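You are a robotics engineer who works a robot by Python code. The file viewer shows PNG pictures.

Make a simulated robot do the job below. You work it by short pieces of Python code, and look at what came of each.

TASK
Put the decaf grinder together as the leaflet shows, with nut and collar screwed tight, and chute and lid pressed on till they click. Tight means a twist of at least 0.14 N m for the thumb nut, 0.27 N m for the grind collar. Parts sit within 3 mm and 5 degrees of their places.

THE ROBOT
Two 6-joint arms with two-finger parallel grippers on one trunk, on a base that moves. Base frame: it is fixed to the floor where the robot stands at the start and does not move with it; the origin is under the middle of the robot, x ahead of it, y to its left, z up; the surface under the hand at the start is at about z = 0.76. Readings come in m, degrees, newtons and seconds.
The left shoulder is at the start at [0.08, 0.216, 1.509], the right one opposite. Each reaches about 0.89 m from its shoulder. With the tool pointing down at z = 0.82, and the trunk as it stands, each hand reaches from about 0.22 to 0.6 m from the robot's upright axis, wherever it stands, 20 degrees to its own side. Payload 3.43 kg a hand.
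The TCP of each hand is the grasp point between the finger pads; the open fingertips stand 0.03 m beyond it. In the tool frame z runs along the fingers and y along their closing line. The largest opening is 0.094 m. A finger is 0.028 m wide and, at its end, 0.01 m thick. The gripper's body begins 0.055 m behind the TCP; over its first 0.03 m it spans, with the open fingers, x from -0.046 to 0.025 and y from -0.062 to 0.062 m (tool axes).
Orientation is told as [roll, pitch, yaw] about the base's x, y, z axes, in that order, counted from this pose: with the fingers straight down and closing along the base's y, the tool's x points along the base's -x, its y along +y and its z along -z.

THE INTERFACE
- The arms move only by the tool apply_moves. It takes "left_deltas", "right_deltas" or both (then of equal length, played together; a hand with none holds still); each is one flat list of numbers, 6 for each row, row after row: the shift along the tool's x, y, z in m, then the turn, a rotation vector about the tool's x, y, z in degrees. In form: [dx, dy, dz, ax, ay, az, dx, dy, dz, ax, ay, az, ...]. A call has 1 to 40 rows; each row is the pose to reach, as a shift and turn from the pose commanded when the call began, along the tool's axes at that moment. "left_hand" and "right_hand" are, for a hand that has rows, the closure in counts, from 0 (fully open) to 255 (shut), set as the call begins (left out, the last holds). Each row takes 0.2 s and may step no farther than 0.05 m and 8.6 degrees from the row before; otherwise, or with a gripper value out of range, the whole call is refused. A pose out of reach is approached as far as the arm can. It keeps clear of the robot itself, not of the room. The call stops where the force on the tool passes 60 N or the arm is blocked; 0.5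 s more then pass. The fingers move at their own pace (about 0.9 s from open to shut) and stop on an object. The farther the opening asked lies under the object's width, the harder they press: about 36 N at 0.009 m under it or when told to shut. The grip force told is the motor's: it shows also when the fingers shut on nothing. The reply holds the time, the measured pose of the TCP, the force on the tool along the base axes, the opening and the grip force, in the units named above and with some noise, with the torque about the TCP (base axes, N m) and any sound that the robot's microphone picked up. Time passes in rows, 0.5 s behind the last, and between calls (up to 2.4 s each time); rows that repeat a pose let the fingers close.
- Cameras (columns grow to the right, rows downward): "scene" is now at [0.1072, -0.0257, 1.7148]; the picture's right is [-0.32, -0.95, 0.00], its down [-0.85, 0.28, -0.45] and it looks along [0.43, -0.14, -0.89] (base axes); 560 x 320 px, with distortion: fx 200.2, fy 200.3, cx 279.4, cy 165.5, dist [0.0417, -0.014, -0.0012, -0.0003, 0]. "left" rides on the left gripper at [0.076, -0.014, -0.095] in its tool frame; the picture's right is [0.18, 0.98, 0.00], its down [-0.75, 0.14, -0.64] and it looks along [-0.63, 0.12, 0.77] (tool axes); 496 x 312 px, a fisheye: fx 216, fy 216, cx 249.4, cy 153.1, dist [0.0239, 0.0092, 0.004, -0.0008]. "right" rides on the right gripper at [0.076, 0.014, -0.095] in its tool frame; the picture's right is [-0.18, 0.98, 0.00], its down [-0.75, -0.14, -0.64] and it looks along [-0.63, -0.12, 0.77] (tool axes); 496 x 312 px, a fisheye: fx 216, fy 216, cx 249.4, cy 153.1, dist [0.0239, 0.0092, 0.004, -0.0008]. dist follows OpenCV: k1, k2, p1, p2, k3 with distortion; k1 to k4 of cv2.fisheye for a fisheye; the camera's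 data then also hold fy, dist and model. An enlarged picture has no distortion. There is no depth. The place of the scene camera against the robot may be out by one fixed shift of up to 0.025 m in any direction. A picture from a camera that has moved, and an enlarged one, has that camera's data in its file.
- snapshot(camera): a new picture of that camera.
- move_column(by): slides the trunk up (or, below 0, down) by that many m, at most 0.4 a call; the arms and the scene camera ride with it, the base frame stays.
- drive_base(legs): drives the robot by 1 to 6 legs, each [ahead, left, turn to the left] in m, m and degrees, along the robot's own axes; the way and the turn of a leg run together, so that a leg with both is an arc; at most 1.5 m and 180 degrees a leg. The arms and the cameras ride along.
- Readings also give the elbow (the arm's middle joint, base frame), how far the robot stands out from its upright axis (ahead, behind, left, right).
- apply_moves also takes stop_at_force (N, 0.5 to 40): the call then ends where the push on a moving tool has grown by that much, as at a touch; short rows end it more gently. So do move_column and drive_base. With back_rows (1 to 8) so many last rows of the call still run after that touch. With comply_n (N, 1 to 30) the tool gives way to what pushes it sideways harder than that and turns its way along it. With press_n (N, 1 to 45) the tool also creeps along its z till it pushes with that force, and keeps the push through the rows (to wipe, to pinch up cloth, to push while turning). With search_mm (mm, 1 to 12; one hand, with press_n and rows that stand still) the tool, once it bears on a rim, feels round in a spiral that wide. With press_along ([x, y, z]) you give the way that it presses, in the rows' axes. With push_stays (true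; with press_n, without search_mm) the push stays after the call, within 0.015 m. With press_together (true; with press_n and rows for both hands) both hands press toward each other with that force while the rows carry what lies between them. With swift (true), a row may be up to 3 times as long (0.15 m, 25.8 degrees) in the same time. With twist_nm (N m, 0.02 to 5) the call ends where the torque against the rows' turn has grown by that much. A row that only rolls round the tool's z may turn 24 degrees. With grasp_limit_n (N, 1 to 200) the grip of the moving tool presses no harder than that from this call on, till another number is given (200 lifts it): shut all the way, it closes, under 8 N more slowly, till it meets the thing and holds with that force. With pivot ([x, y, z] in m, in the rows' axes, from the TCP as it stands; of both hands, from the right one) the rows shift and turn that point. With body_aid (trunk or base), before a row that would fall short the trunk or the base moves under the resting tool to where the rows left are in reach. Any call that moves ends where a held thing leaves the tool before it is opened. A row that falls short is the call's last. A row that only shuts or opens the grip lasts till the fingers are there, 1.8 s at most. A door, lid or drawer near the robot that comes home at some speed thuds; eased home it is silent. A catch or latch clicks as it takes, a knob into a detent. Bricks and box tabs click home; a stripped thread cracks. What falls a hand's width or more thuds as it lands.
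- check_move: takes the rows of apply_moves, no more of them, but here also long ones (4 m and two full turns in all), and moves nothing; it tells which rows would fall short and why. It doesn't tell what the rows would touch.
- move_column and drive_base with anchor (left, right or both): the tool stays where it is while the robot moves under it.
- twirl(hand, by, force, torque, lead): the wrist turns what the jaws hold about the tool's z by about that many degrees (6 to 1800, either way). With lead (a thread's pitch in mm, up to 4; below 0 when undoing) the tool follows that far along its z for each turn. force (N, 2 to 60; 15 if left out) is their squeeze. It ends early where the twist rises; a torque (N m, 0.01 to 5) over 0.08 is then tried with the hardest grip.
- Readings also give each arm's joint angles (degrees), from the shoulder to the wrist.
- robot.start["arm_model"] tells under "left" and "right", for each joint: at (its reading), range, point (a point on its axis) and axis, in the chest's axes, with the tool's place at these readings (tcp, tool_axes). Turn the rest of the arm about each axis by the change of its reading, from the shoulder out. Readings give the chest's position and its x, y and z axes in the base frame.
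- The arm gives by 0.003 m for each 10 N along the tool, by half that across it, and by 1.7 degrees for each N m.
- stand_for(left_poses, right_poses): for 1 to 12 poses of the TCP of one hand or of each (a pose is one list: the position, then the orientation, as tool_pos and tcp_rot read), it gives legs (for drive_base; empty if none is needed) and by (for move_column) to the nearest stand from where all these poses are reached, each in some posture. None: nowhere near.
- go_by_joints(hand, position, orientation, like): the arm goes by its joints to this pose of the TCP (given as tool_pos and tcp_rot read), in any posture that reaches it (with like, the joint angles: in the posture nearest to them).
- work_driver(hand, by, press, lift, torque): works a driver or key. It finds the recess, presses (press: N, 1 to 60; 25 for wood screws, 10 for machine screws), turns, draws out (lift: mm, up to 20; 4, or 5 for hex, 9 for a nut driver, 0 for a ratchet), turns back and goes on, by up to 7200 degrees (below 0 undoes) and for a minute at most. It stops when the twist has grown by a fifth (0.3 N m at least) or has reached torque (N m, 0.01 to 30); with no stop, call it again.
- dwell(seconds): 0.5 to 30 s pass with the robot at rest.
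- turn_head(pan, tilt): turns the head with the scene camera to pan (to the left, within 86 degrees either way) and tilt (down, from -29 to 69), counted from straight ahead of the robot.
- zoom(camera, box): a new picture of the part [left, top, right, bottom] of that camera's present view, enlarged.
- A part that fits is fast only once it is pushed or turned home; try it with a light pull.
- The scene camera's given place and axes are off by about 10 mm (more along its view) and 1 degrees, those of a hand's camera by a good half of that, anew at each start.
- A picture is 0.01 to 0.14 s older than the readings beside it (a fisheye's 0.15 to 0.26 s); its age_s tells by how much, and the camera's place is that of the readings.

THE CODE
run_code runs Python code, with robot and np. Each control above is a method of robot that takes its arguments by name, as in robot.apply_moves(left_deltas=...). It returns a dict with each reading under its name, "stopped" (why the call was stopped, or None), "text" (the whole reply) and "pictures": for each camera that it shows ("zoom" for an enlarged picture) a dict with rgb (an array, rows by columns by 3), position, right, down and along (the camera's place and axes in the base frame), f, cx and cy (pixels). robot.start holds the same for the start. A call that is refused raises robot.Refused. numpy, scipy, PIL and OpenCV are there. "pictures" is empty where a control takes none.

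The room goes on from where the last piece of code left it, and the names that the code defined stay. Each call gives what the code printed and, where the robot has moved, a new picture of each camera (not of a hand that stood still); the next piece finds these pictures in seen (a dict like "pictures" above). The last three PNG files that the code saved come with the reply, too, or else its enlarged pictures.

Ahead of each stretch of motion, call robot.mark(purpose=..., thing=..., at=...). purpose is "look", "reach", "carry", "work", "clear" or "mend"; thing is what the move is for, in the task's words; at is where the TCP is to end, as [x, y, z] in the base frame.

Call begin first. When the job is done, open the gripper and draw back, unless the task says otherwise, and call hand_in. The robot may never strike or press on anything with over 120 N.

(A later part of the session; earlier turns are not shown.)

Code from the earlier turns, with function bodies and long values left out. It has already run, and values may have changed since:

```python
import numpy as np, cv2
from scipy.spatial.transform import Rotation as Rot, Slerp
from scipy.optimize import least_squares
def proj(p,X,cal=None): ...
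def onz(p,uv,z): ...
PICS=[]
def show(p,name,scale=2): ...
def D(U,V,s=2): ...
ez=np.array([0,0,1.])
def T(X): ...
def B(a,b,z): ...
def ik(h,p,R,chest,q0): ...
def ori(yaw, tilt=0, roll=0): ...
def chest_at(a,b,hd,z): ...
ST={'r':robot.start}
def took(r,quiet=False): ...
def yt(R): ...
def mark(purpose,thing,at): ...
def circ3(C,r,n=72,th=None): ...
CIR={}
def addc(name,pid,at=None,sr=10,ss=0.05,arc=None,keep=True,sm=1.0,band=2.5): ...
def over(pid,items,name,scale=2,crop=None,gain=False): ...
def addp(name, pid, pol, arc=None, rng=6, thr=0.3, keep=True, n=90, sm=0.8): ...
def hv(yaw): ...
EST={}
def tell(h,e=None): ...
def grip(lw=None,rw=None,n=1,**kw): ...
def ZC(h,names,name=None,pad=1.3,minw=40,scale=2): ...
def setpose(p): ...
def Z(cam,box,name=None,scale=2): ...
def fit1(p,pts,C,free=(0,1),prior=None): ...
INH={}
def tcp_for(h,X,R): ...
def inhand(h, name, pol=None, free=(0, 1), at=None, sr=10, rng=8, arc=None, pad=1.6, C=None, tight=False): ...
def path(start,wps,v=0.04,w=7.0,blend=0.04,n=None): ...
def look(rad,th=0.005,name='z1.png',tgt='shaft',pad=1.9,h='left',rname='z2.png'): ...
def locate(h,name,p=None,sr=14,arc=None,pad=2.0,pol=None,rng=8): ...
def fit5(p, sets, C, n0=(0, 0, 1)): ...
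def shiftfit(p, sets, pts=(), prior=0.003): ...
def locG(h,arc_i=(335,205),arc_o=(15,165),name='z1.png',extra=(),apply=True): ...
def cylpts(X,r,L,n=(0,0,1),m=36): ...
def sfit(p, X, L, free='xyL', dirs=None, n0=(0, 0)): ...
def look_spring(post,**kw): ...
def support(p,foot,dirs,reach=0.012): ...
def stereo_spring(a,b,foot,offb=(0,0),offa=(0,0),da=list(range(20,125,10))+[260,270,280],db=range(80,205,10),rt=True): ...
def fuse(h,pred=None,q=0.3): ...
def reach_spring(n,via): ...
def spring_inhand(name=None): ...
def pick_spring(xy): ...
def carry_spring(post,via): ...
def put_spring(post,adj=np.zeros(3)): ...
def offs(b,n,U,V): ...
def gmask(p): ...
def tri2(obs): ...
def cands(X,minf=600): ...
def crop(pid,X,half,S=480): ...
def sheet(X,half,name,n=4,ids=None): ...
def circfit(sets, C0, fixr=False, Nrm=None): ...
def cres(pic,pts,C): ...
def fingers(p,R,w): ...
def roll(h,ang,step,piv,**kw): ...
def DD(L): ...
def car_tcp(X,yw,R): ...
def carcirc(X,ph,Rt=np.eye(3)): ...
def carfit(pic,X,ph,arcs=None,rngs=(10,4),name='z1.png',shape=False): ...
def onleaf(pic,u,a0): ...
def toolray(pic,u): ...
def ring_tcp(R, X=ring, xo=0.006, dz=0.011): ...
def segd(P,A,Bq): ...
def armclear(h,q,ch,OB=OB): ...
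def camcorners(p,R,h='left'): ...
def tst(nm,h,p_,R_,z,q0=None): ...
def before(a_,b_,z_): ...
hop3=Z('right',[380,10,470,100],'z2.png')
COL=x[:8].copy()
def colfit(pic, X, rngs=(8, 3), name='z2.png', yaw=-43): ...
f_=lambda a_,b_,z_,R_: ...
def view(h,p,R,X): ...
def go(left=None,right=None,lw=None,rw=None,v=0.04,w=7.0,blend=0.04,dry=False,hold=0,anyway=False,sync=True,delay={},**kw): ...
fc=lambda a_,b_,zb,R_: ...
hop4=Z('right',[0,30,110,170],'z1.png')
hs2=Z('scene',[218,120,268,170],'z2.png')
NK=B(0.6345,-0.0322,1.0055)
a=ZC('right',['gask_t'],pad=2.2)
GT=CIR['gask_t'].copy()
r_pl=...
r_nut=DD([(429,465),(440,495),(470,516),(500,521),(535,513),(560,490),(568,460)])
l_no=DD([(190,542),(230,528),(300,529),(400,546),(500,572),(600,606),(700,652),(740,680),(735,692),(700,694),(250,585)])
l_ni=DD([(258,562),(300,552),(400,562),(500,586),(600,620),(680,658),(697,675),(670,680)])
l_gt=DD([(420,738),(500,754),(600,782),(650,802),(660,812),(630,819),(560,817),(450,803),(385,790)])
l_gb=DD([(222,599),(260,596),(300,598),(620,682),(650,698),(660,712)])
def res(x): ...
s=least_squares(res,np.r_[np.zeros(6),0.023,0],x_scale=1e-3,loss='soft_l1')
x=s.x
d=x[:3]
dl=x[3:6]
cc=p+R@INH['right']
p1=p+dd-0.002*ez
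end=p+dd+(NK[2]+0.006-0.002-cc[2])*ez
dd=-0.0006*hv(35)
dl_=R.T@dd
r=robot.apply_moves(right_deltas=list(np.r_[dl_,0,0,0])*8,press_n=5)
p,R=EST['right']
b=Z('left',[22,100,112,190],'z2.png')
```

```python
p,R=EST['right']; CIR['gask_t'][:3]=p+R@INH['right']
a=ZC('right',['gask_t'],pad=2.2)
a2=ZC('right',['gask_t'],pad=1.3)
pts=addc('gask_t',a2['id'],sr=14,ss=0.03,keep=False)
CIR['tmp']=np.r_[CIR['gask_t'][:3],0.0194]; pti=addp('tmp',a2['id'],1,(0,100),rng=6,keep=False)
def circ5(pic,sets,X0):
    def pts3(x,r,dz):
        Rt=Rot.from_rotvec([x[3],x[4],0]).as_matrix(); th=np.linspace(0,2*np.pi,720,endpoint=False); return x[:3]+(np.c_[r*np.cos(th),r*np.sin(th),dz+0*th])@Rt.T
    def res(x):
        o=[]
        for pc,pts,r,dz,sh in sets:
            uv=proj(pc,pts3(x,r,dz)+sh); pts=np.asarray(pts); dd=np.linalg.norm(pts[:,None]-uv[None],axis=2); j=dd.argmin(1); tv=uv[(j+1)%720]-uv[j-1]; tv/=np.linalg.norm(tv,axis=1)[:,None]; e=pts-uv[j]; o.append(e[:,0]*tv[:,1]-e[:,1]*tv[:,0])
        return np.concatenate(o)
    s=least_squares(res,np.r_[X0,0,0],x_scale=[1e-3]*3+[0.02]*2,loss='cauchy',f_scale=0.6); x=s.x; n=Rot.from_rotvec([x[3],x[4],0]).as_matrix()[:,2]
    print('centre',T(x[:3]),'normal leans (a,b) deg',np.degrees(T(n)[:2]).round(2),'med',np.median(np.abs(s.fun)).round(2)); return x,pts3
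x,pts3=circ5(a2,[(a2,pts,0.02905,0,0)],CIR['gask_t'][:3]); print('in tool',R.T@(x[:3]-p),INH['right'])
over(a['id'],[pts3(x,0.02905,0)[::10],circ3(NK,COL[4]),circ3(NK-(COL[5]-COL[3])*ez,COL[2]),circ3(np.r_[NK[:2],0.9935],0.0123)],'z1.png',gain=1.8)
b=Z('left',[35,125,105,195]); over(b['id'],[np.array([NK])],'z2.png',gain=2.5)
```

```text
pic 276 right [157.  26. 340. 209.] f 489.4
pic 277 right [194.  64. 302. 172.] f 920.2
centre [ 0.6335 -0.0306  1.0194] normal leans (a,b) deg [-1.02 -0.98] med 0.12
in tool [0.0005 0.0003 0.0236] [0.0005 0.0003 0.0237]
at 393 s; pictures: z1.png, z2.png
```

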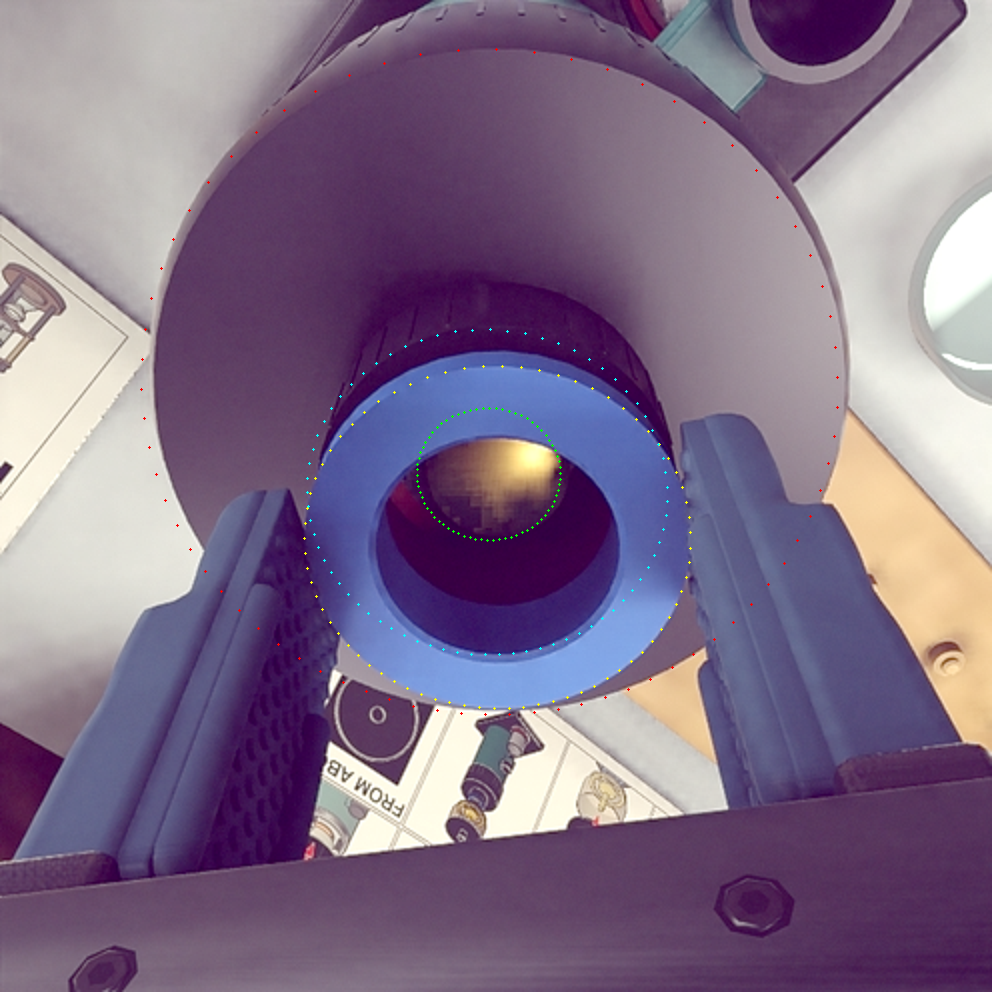

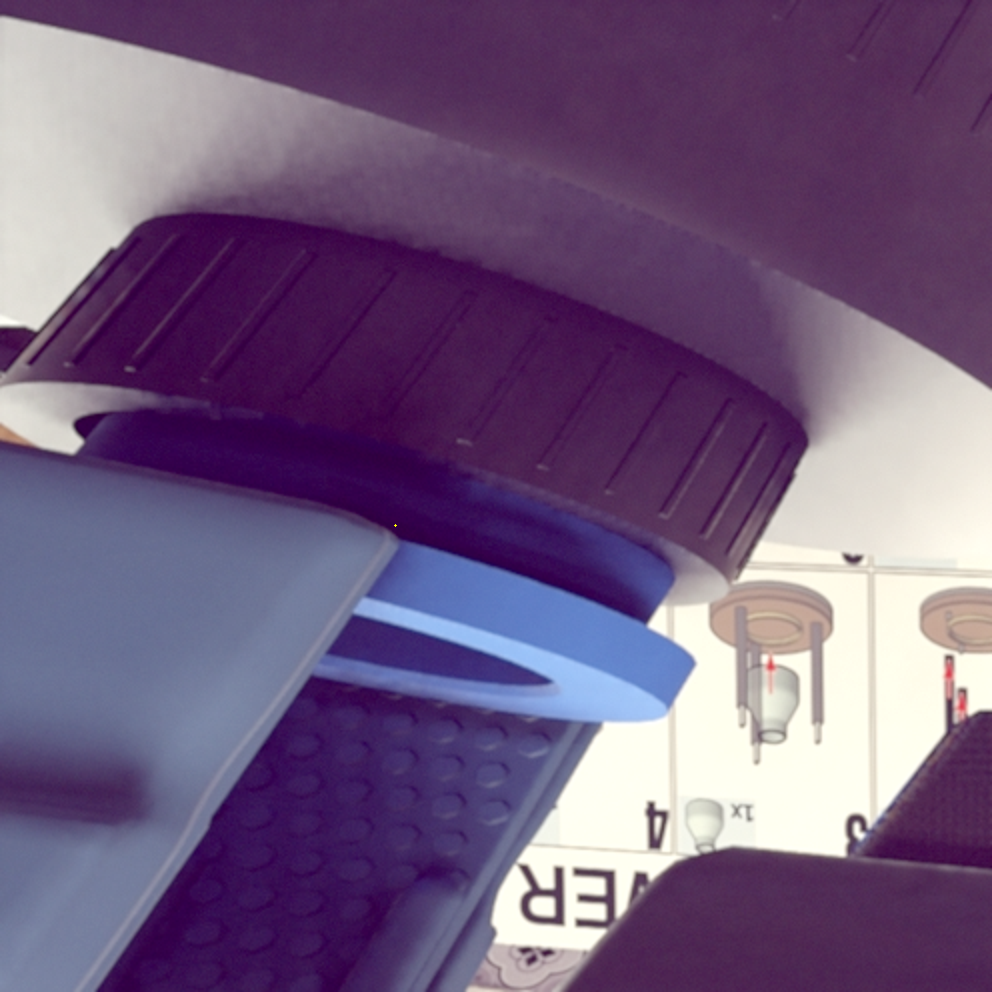

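```python
p,R=EST['right']; dd=-0.0009*hv(38); dl_=R.T@dd
mark('carry','gasket',p+dd-0.008*ez)
r=robot.apply_moves(right_deltas=list(np.r_[dl_,0,0,0])*8,press_n=3.5); took(r); print(T(np.array(r['right_mean force']))); fuse('right'); tell('right')
p,R=EST['right']; print('top',T(p+R@INH['right']))
b=Z('left',[35,125,105,195],'z2.png')
```

```text
t 394.5 stopped None | right joints allow a turn about the tool's z of: [210.0, -130.0]
[-0.0038  0.2353  0.38  ]
right T [ 0.6352 -0.0319  1.0353] ytr [54.85  0.04 -0.16] dev None F [1.7 1.7 4.1] M [-0.06  0.04  0.02] w 0.0565 g 12.5 q [ -45   44   56    0 -101  -39]
top [ 0.6348 -0.0322  1.0116]
at 395 s; pictures: scene, right, z2.png
```

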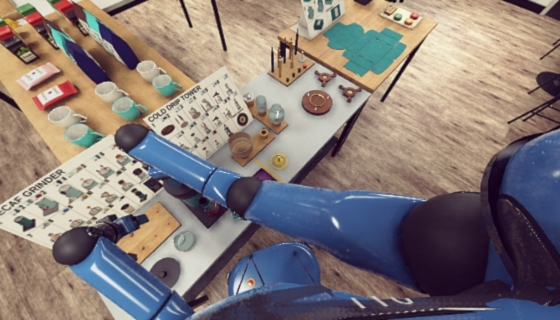

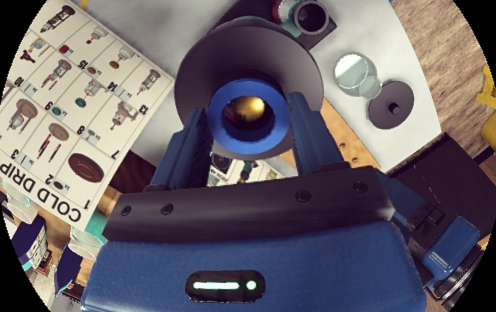

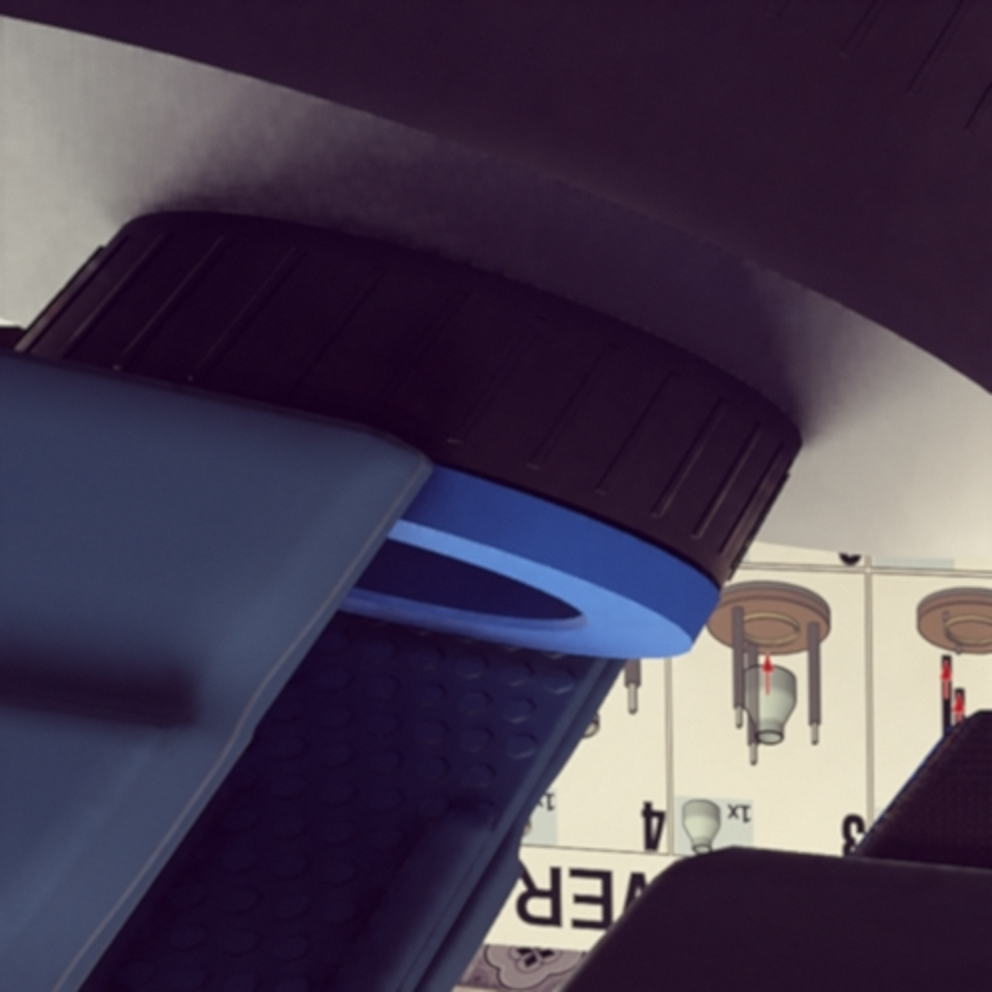

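```python
h2b=DD([(362,290),(375,235),(420,187),(480,154),(540,146),(600,158),(655,197),(683,260),(678,315),(640,370),(580,405),(510,416),(440,402),(385,360)])
h3b=DD([(335,900),(345,840),(385,775),(450,710),(520,668),(590,651),(640,665),(661,710),(645,775),(590,850),(520,908),(450,945),(395,953),(355,938)])
s=least_squares(lambda x:np.r_[0.5*cres(hs2,h2b,np.r_[x[:4]]+np.r_[x[4:7],0]),cres(hop3,h3b,x[:4]),x[4:7]/0.002,(x[2]-0.8925)/0.002],np.r_[CIR['hop_t'],0,0,0],x_scale=1e-3,loss='soft_l1'); print(T(s.x[:3]),s.x[3:],np.std(s.fun)); CIR['hop_t']=s.x[:4].copy()
HT=CIR['hop_t']; Rh=ori(80,0,0)
gH=HT[:3]+(HT[3]-0.0012)*hv(170)-0.005*ez; hov=gH+0.065*ez; print(T(gH))
p,R=EST['right']
mark('clear','gasket',p+0.015*ez)
grip(rw=0.067,n=1,grasp_limit_n=200)
p,R=EST['right']
mark('reach','hopper',hov)
r=go(right=[(p+0.022*ez,R,0.008),(B(0.61,-0.15,1.05),ori(63),0.05)])if False else None
r=go(right=[(p+0.022*ez,R,0.008),(B(0.61,-0.15,1.05),ori(63),0.05),(hov+0.04*ez,Rh,0.03),(hov,Rh)],hold=2)
a=ZC('right',['hop_t'],pad=1.15); over(a['id'],[circ3(HT,HT[3])],'z1.png')
b=Z('left',[22,100,112,190],'z2.png')
```

```text
[ 0.6503 -0.3131  0.8932] [ 0.0565 -0.0079 -0.002   0.0004] 0.8916009450242506
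[ 0.5959 -0.3035  0.8882]
t 395.7 stopped None | right joints allow a turn about the tool's z of: [210.0, -130.0]
right T [ 0.6352 -0.0319  1.0353] ytr [54.84  0.02 -0.12] dev [ 0.4 -0.  -0.6] F [-0.2 -0.  -0.1] M [0.   0.03 0.06] w 0.0668 g 0.0 q [ -45   44   56    0 -101  -39]
t 398.4 stopped None | right joints allow a turn about the tool's z of: [260.0, -80.0]
right T [ 0.5958 -0.3034  0.9524] ytr [80.01  0.06  0.05] dev [-0.4  0.4 -2.2] F [ 0.3 -0.5  0.7] M [0.02 0.05 0.01] w 0.0668 g 0.0 q [-18  33  62   0 -95 -91]
pic 280 right [119.  34. 259. 175.] f 611.1
at 398 s; pictures: scene, right, z1.png, z2.png
```

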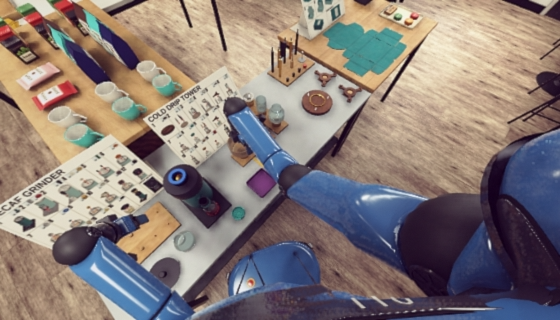

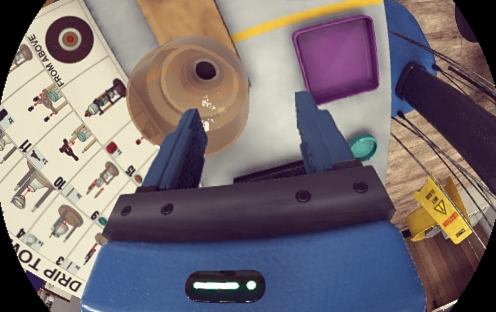

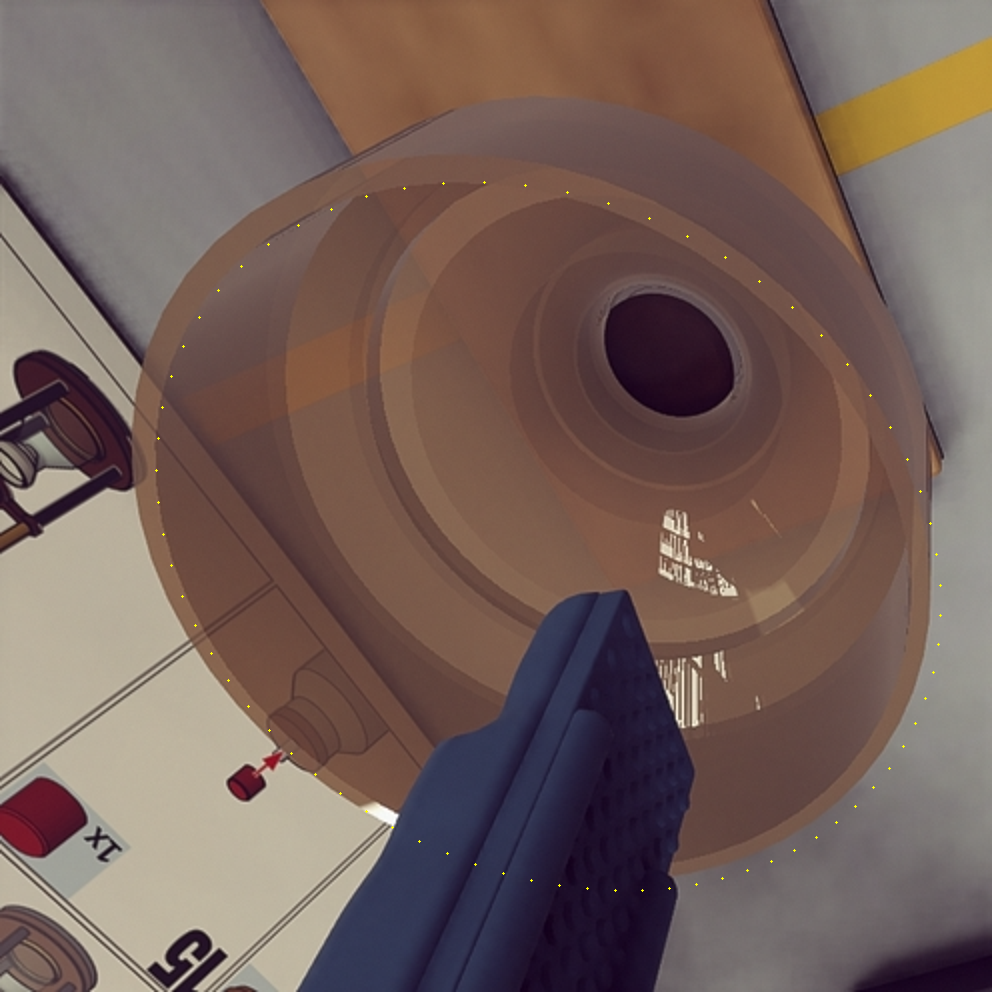

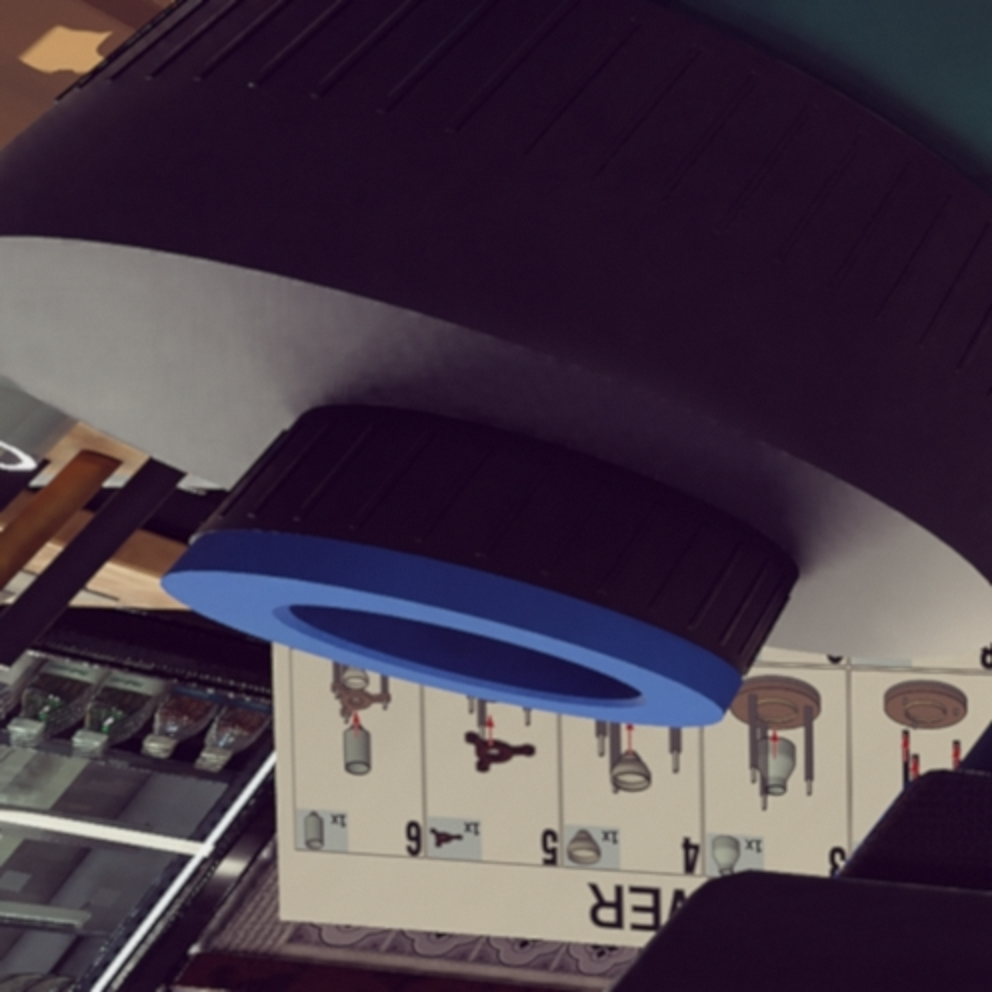

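```python
ro=DD([(133,440),(145,360),(185,280),(250,213),(330,172),(420,156),(520,160),(620,187),(720,240),(800,305),(870,390),(915,480),(930,570),(920,680),(880,760),(820,820),(750,857),(685,873),(360,805),(280,750),(210,665),(160,560)])
ri=DD([(156,440),(168,370),(205,297),(265,236),(340,197),(430,182),(520,185),(620,212),(790,322),(850,400),(895,490),(908,580),(900,670),(865,745),(810,803),(745,841),(685,860),(290,735),(225,655),(178,550)])
wb=DD([(450,110),(500,98),(560,97),(640,115),(720,155),(800,220),(860,285)])
wi=DD([(286,400),(300,480),(345,570),(420,655),(500,702),(720,722),(800,690),(860,640),(897,570),(300,290),(330,225)])
lo=DD([(380,360),(392,290),(430,225),(500,178),(400,470),(450,550),(540,620),(660,642),(740,636),(810,595),(860,520),(869,450)])
li=DD([(411,360),(425,290),(470,232),(540,200),(430,455),(480,530),(560,590),(660,613),(740,602),(800,560),(838,480),(838,400)])
hole=DD([(604,340),(615,308),(650,293),(690,303),(722,335),(735,375),(722,405),(685,416),(645,404),(615,375)])
def res(x):
    cx,cy,z,r1,r2,zw,zl,rl,rli,zh,rh,ta,tb=x; f=lambda zz,r:np.r_[cx+ta*(zz-z),cy+tb*(zz-z),zz,r]
    return np.concatenate([cres(a,ro,f(z,r1)),cres(a,ri,f(z,r2)),cres(a,wb,f(zw,r1)),cres(a,wi,f(zw,r2)),cres(a,lo,f(zl,rl)),cres(a,li,f(zl,rli)),cres(a,hole,f(zh,rh)),[(z-0.893)/0.0002,ta/0.003,tb/0.003]])
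s=least_squares(res,np.r_[HT,0.054,0.85,0.835,0.045,0.04,0.79,0.013,0,0],x_scale=1e-3,loss='soft_l1'); x=s.x; print(T(x[:3]),x[3:].round(4),np.std(s.fun)); HX=x.copy()
over(a['id'],[circ3(np.r_[x[:2],z_],r_) for z_,r_ in((x[2],x[3]),(x[2],x[4]),(x[5],x[3]),(x[6],x[7]),(x[6],x[8]),(x[9],x[10]))],'z1.png')
over(hop4['id'],[circ3(np.r_[x[:2],z_],r_) for z_,r_ in((x[2],x[3]),(x[5],x[3]),(x[6],x[7]+0.002),(0.797,0.026),(0.772,0.025))],'z2.png',gain=1.5)
Z('left',[190,85,260,165],'z3.png')['id']
```

```text
[ 0.6512 -0.3163  0.893 ] [ 0.0568  0.0539  0.851   0.8284  0.0458  0.0401  0.7845  0.0133 -0.0086  0.0009] 1.6816382668482615
at 398 s; pictures: z1.png, z2.png, z3.png
```

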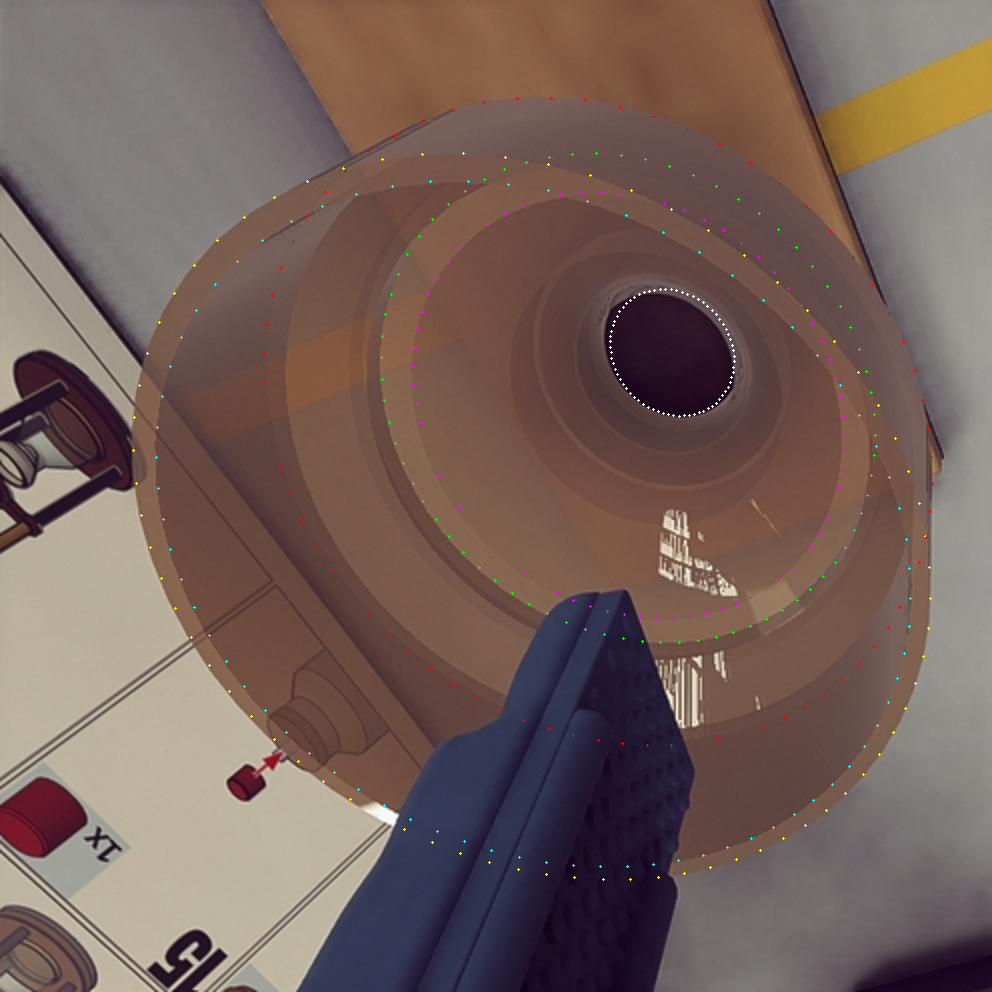

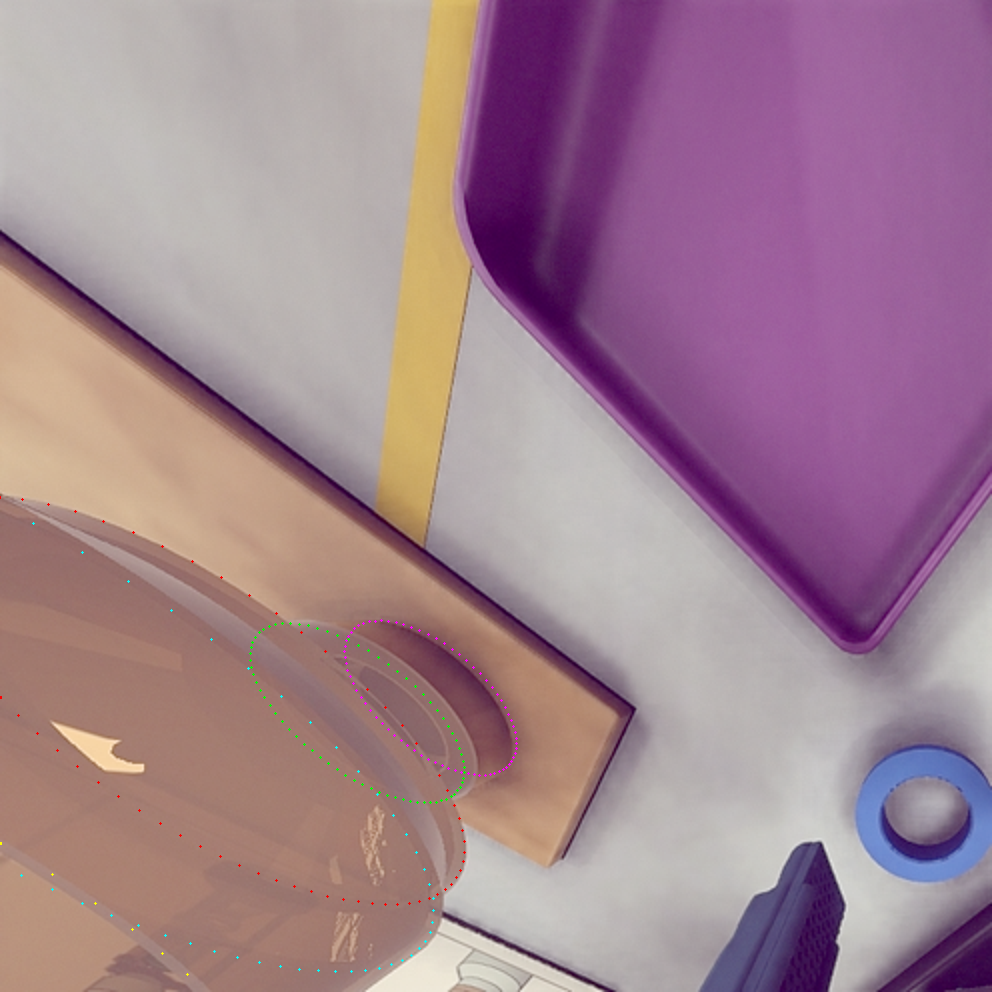

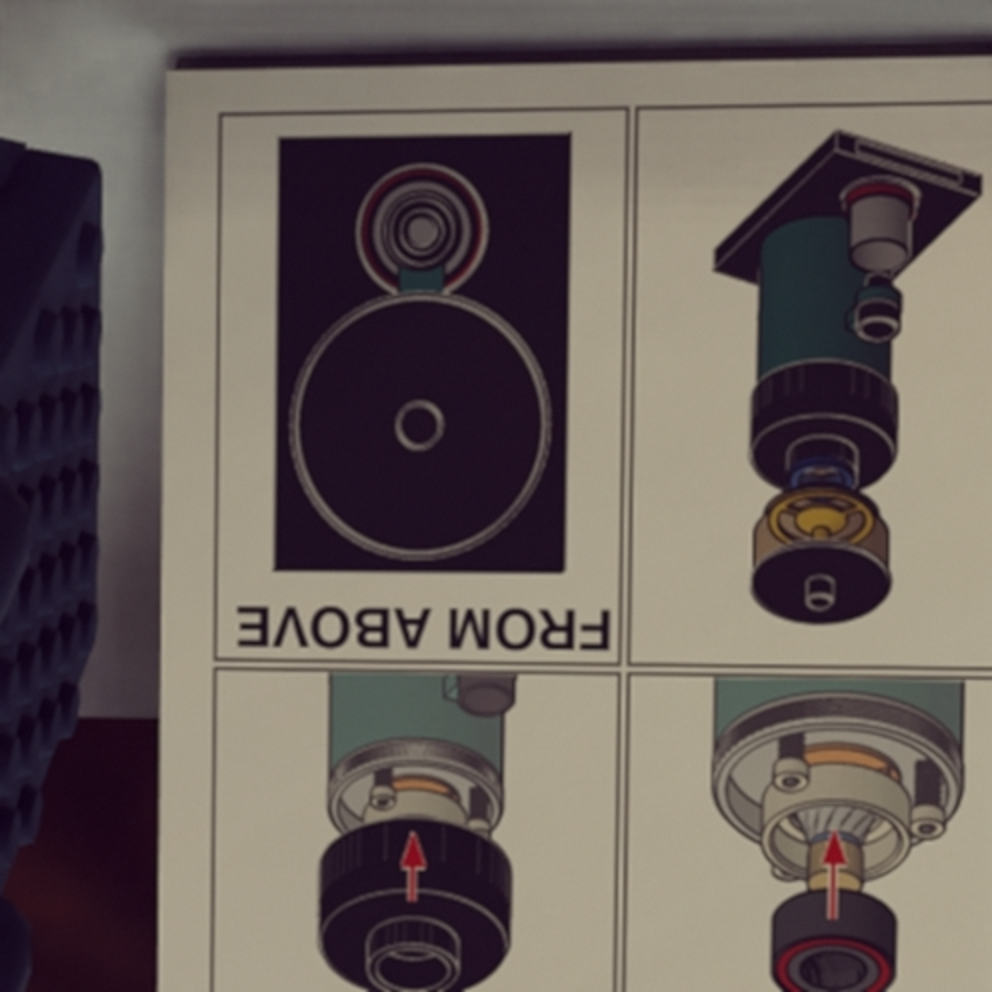

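```python
import inspect
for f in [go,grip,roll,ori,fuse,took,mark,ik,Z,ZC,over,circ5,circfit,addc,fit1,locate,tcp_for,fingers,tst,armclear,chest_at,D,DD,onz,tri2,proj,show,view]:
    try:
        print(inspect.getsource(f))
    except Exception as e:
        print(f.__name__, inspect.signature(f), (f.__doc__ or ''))
print({h:(T(EST[h][0]), yt(EST[h][1])) for h in EST})
```

```text
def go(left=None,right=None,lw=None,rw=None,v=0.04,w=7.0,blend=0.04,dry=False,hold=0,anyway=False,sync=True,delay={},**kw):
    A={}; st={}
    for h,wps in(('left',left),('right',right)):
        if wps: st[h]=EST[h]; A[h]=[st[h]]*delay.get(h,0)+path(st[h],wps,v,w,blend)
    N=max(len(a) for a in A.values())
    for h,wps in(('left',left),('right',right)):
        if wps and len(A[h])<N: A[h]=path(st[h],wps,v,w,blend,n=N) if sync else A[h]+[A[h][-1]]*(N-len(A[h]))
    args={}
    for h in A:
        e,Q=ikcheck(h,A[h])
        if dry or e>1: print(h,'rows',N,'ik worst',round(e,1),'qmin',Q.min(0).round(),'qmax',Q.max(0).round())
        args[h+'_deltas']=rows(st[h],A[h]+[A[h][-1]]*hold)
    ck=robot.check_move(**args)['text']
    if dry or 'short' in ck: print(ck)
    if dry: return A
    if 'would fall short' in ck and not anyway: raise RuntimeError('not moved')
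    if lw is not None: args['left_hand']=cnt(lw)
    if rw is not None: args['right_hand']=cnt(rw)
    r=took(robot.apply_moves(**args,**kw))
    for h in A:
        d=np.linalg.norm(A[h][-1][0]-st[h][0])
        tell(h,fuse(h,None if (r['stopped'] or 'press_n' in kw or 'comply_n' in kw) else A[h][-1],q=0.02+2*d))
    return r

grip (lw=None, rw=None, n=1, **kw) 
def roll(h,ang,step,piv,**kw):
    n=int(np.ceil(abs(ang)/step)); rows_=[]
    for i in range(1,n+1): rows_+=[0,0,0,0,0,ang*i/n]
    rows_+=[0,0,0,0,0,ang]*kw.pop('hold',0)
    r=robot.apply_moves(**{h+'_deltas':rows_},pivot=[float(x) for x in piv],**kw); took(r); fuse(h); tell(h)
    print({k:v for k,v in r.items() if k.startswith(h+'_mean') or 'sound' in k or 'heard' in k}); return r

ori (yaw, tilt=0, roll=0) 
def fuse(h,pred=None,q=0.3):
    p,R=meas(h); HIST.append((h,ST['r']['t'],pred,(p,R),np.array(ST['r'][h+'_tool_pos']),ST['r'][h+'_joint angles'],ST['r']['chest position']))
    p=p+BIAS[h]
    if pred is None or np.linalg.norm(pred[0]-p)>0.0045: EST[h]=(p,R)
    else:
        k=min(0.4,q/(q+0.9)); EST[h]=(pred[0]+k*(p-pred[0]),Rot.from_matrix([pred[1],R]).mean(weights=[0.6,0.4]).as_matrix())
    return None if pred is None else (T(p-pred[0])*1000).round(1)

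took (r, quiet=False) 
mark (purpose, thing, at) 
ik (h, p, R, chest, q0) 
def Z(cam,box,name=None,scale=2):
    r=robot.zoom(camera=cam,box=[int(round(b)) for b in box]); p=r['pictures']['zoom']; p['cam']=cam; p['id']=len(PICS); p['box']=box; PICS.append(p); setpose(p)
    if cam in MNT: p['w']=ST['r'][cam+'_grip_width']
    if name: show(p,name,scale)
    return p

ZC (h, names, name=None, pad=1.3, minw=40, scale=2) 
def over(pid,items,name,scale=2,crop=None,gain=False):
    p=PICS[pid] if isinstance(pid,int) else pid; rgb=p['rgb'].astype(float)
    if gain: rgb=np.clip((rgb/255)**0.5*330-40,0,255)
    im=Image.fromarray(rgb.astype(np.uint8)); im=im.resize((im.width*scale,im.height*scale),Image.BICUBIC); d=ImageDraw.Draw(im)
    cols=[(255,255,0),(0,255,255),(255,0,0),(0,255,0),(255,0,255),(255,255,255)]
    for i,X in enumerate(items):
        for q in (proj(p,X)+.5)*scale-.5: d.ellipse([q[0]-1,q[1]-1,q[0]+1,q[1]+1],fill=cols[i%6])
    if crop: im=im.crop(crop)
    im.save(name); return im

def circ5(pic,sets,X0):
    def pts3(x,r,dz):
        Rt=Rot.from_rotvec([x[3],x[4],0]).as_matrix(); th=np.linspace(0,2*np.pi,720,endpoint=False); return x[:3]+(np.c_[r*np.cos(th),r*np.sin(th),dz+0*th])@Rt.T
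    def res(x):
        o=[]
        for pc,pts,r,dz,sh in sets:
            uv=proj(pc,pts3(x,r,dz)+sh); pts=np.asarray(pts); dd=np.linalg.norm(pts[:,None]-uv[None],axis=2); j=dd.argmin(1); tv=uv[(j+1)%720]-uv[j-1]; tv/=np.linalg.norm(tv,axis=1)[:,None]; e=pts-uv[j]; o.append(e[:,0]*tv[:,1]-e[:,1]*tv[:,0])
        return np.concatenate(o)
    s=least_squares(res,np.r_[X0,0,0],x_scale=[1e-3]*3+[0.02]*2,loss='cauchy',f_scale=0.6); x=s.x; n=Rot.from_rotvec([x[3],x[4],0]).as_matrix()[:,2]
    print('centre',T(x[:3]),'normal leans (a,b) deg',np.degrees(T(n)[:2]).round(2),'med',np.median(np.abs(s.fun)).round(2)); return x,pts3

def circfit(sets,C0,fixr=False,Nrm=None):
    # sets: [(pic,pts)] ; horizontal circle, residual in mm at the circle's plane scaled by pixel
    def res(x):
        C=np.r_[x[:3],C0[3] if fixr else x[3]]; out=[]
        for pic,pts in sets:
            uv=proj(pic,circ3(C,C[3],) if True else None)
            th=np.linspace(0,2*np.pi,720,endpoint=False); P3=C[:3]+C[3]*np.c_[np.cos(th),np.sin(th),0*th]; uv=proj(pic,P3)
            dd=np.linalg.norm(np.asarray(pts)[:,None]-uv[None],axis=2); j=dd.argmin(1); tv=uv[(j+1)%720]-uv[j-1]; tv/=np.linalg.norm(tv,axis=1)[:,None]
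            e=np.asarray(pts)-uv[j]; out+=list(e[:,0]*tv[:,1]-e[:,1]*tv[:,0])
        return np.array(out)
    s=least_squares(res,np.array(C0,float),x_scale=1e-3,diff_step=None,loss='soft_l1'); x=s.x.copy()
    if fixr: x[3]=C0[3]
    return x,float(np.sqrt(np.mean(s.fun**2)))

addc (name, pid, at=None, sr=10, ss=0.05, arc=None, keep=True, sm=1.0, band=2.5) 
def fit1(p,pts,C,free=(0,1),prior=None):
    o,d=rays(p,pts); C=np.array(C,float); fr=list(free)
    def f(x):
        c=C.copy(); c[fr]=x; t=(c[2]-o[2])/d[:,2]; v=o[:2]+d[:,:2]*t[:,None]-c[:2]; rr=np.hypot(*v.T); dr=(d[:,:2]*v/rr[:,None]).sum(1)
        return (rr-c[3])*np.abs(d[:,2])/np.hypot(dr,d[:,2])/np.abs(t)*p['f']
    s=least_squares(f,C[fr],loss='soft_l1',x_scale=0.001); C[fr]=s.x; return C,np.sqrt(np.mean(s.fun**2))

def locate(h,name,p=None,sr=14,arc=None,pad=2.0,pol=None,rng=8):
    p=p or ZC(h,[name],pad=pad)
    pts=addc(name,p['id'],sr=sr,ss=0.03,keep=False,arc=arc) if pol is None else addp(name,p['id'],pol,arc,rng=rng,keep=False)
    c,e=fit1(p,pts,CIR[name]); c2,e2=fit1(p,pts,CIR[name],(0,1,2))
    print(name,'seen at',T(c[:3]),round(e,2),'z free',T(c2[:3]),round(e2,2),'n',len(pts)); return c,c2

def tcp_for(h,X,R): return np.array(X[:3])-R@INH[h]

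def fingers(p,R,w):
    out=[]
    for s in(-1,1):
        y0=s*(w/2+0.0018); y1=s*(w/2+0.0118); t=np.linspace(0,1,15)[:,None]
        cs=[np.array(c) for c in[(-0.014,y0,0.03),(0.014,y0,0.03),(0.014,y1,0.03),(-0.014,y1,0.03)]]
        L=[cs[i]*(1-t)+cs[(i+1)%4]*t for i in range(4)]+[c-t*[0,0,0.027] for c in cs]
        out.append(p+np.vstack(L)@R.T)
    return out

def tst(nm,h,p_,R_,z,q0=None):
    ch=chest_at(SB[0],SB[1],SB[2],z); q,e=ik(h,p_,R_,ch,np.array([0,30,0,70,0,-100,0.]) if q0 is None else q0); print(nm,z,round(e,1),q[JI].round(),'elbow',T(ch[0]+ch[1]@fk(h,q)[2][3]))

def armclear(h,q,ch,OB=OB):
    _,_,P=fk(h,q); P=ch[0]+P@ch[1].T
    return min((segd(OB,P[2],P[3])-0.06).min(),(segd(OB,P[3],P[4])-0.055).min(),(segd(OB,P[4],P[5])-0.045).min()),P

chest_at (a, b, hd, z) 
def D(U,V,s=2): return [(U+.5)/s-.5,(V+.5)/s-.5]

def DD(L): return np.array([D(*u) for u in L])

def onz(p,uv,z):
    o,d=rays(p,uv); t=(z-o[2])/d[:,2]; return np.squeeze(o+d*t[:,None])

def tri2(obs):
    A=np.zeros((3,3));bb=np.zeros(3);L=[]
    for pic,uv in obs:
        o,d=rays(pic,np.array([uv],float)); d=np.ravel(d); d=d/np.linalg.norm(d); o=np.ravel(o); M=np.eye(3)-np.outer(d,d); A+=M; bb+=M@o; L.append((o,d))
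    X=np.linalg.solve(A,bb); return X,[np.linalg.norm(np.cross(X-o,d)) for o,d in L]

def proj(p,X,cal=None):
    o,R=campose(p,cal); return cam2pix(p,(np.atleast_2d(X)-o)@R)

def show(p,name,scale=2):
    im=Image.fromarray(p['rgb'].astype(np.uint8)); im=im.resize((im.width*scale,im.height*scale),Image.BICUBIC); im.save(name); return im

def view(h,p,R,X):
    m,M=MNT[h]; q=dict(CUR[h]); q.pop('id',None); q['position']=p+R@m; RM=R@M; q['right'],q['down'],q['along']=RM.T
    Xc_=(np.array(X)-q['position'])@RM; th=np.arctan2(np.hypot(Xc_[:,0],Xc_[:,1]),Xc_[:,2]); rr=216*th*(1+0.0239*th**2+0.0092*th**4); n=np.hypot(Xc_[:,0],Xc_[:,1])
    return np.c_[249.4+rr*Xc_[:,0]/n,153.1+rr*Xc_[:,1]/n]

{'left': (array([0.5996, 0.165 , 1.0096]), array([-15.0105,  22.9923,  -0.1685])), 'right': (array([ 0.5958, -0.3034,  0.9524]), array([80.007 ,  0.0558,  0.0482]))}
at 398 s; pictures: none, as the robot has not moved
```

```python
r=robot.snapshot(camera='right'); p=r['pictures']['right']; p['cam']='right'; p['id']=len(PICS); PICS.append(p); setpose(p); show(p,'a.png')
r=robot.snapshot(camera='scene'); ps=r['pictures']['scene']; show(ps,'b.png')
print(p['id'], HX, T(HX[:3]))
print(ST['r']['text'])
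```

```text
283 [ 0.5617 -0.4566  0.893   0.0568  0.0539  0.851   0.8284  0.0458  0.0401  0.7845  0.0133 -0.0086  0.0009] [ 0.6512 -0.3163  0.893 ]
t: 398.4
left_tool_pos: [0.6225, 0.0239, 1.0073]
left_tcp_rot: [-0.4, -22.9, -28.2]
left_contact_force: [1.0, -0.1, -0.4]
left_mean force: [0.26, -0.04, 0.24]
left_ft_torque: [-0.01, -0.01, 0.02]
left_grip_width: 0.0657
left_gripper_force: 0.1
left_joint angles: [31.6, -13.3, 0.0, 129.9, 7.1, -94.5, -15.3]
left_elbow: [0.2576, 0.1206, 1.0857]
right_tool_pos: [0.51, -0.4323, 0.9498]
right_tcp_rot: [0.2, -0.1, 66.7]
right_contact_force: [0.2, -0.6, 0.7]
right_mean force: [0.25, -0.06, 0.6]
right_ft_torque: [0.03, 0.04, 0.01]
right_grip_width: 0.0668
right_gripper_force: 0.0
right_joint angles: [-18.1, 32.8, 0.0, 62.3, 0.1, -95.3, -91.2]
right_elbow: [0.2213, -0.2986, 1.1635]
right joints allow a turn about the tool's z of: [260.0, -80.0]
trunk travel left (down, up): [-0.781, 0.059]
robot x, y, heading: [0.101, 0.0037, -42.5]
stands out: [0.653, 0.404, 0.416, 0.379]
chest position: [0.1001, 0.0069, 1.4492]
chest axes: [[0.7363, -0.6766, -0.0002], [0.6766, 0.7363, 0.0001], [0.0001, -0.0002, 1.0]]
head pan, tilt: [-18.5, 63.2]
at 398 s; pictures: a.png, b.png
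```

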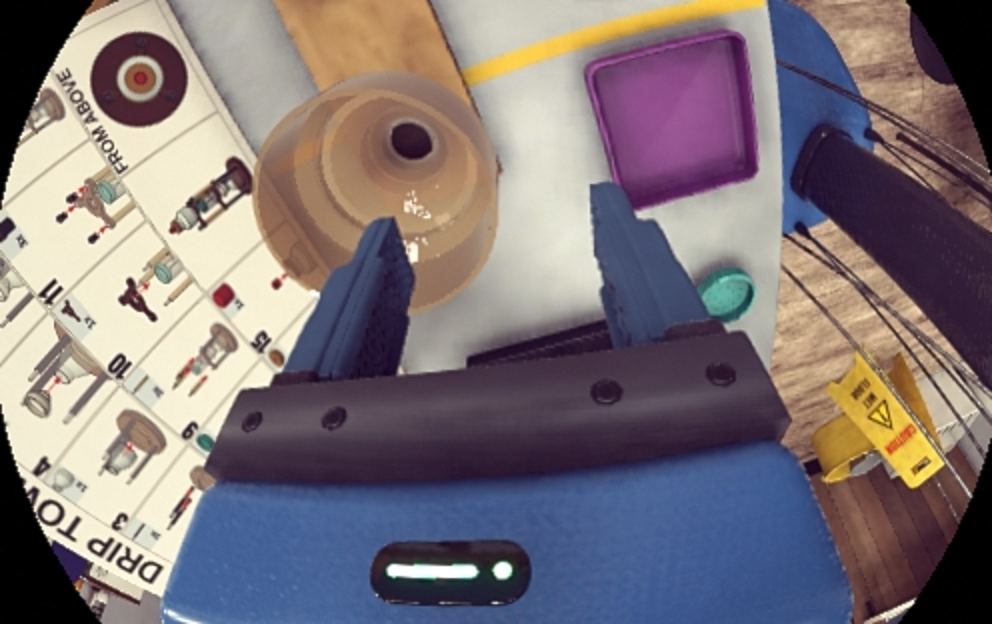

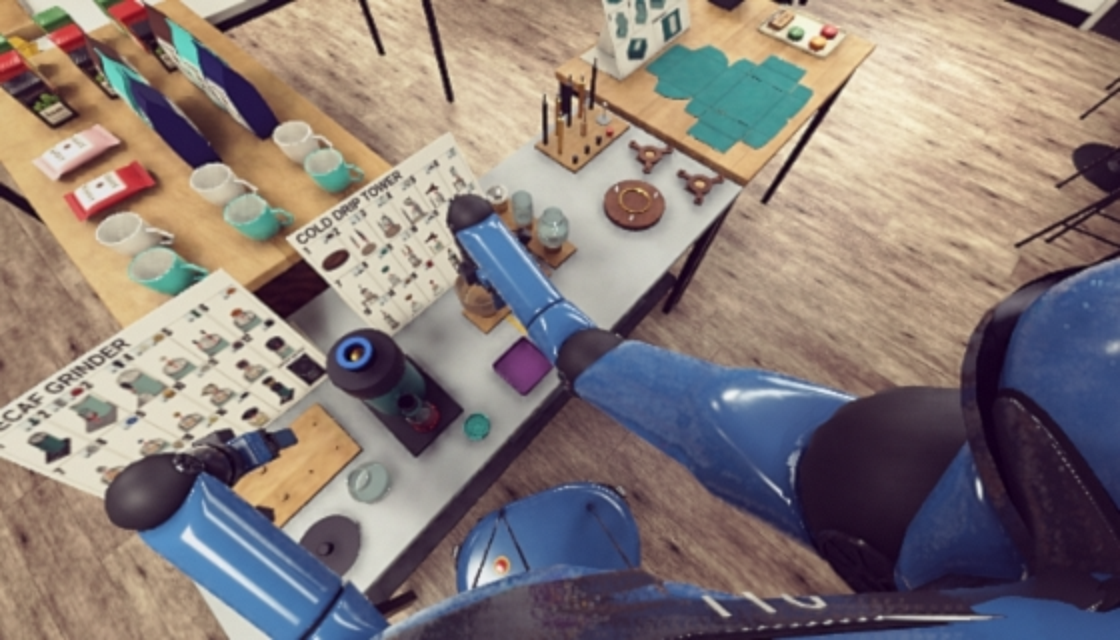

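```python
Rh=ori(80)
pg=np.array(HX[:3])+0.0545*hv(170); pg[2]=0.888
print(T(pg))
mark('reach','hopper',pg)
go(right=[(pg+[0,0,0.04],Rh),(pg,Rh)],rw=0.028,v=0.02,hold=2)
p=Z('right',[110,20,330,200],'a.png')
th=np.linspace(0,2*np.pi,120)
over(p['id'],[np.c_[HX[0]+HX[3]*np.cos(th),HX[1]+HX[3]*np.sin(th),HX[2]+0*th]]+fingers(*EST['right'],ST['r']['right_grip_width']),'b.png')
```

```text
[ 0.5975 -0.3068  0.888 ]
t 400.1 stopped None | right joints allow a turn about the tool's z of: [260.0, -80.0]
right T [ 0.5975 -0.3068  0.8878] ytr [79.98  0.09  0.09] dev [ 0.2  0.1 -1.5] F [-0.2  0.5 -0.6] M [0.   0.03 0.02] w 0.0285 g 0.0 q [-18  36  46   0 -81 -92]
at 400 s; pictures: scene, right, a.png, b.png
```

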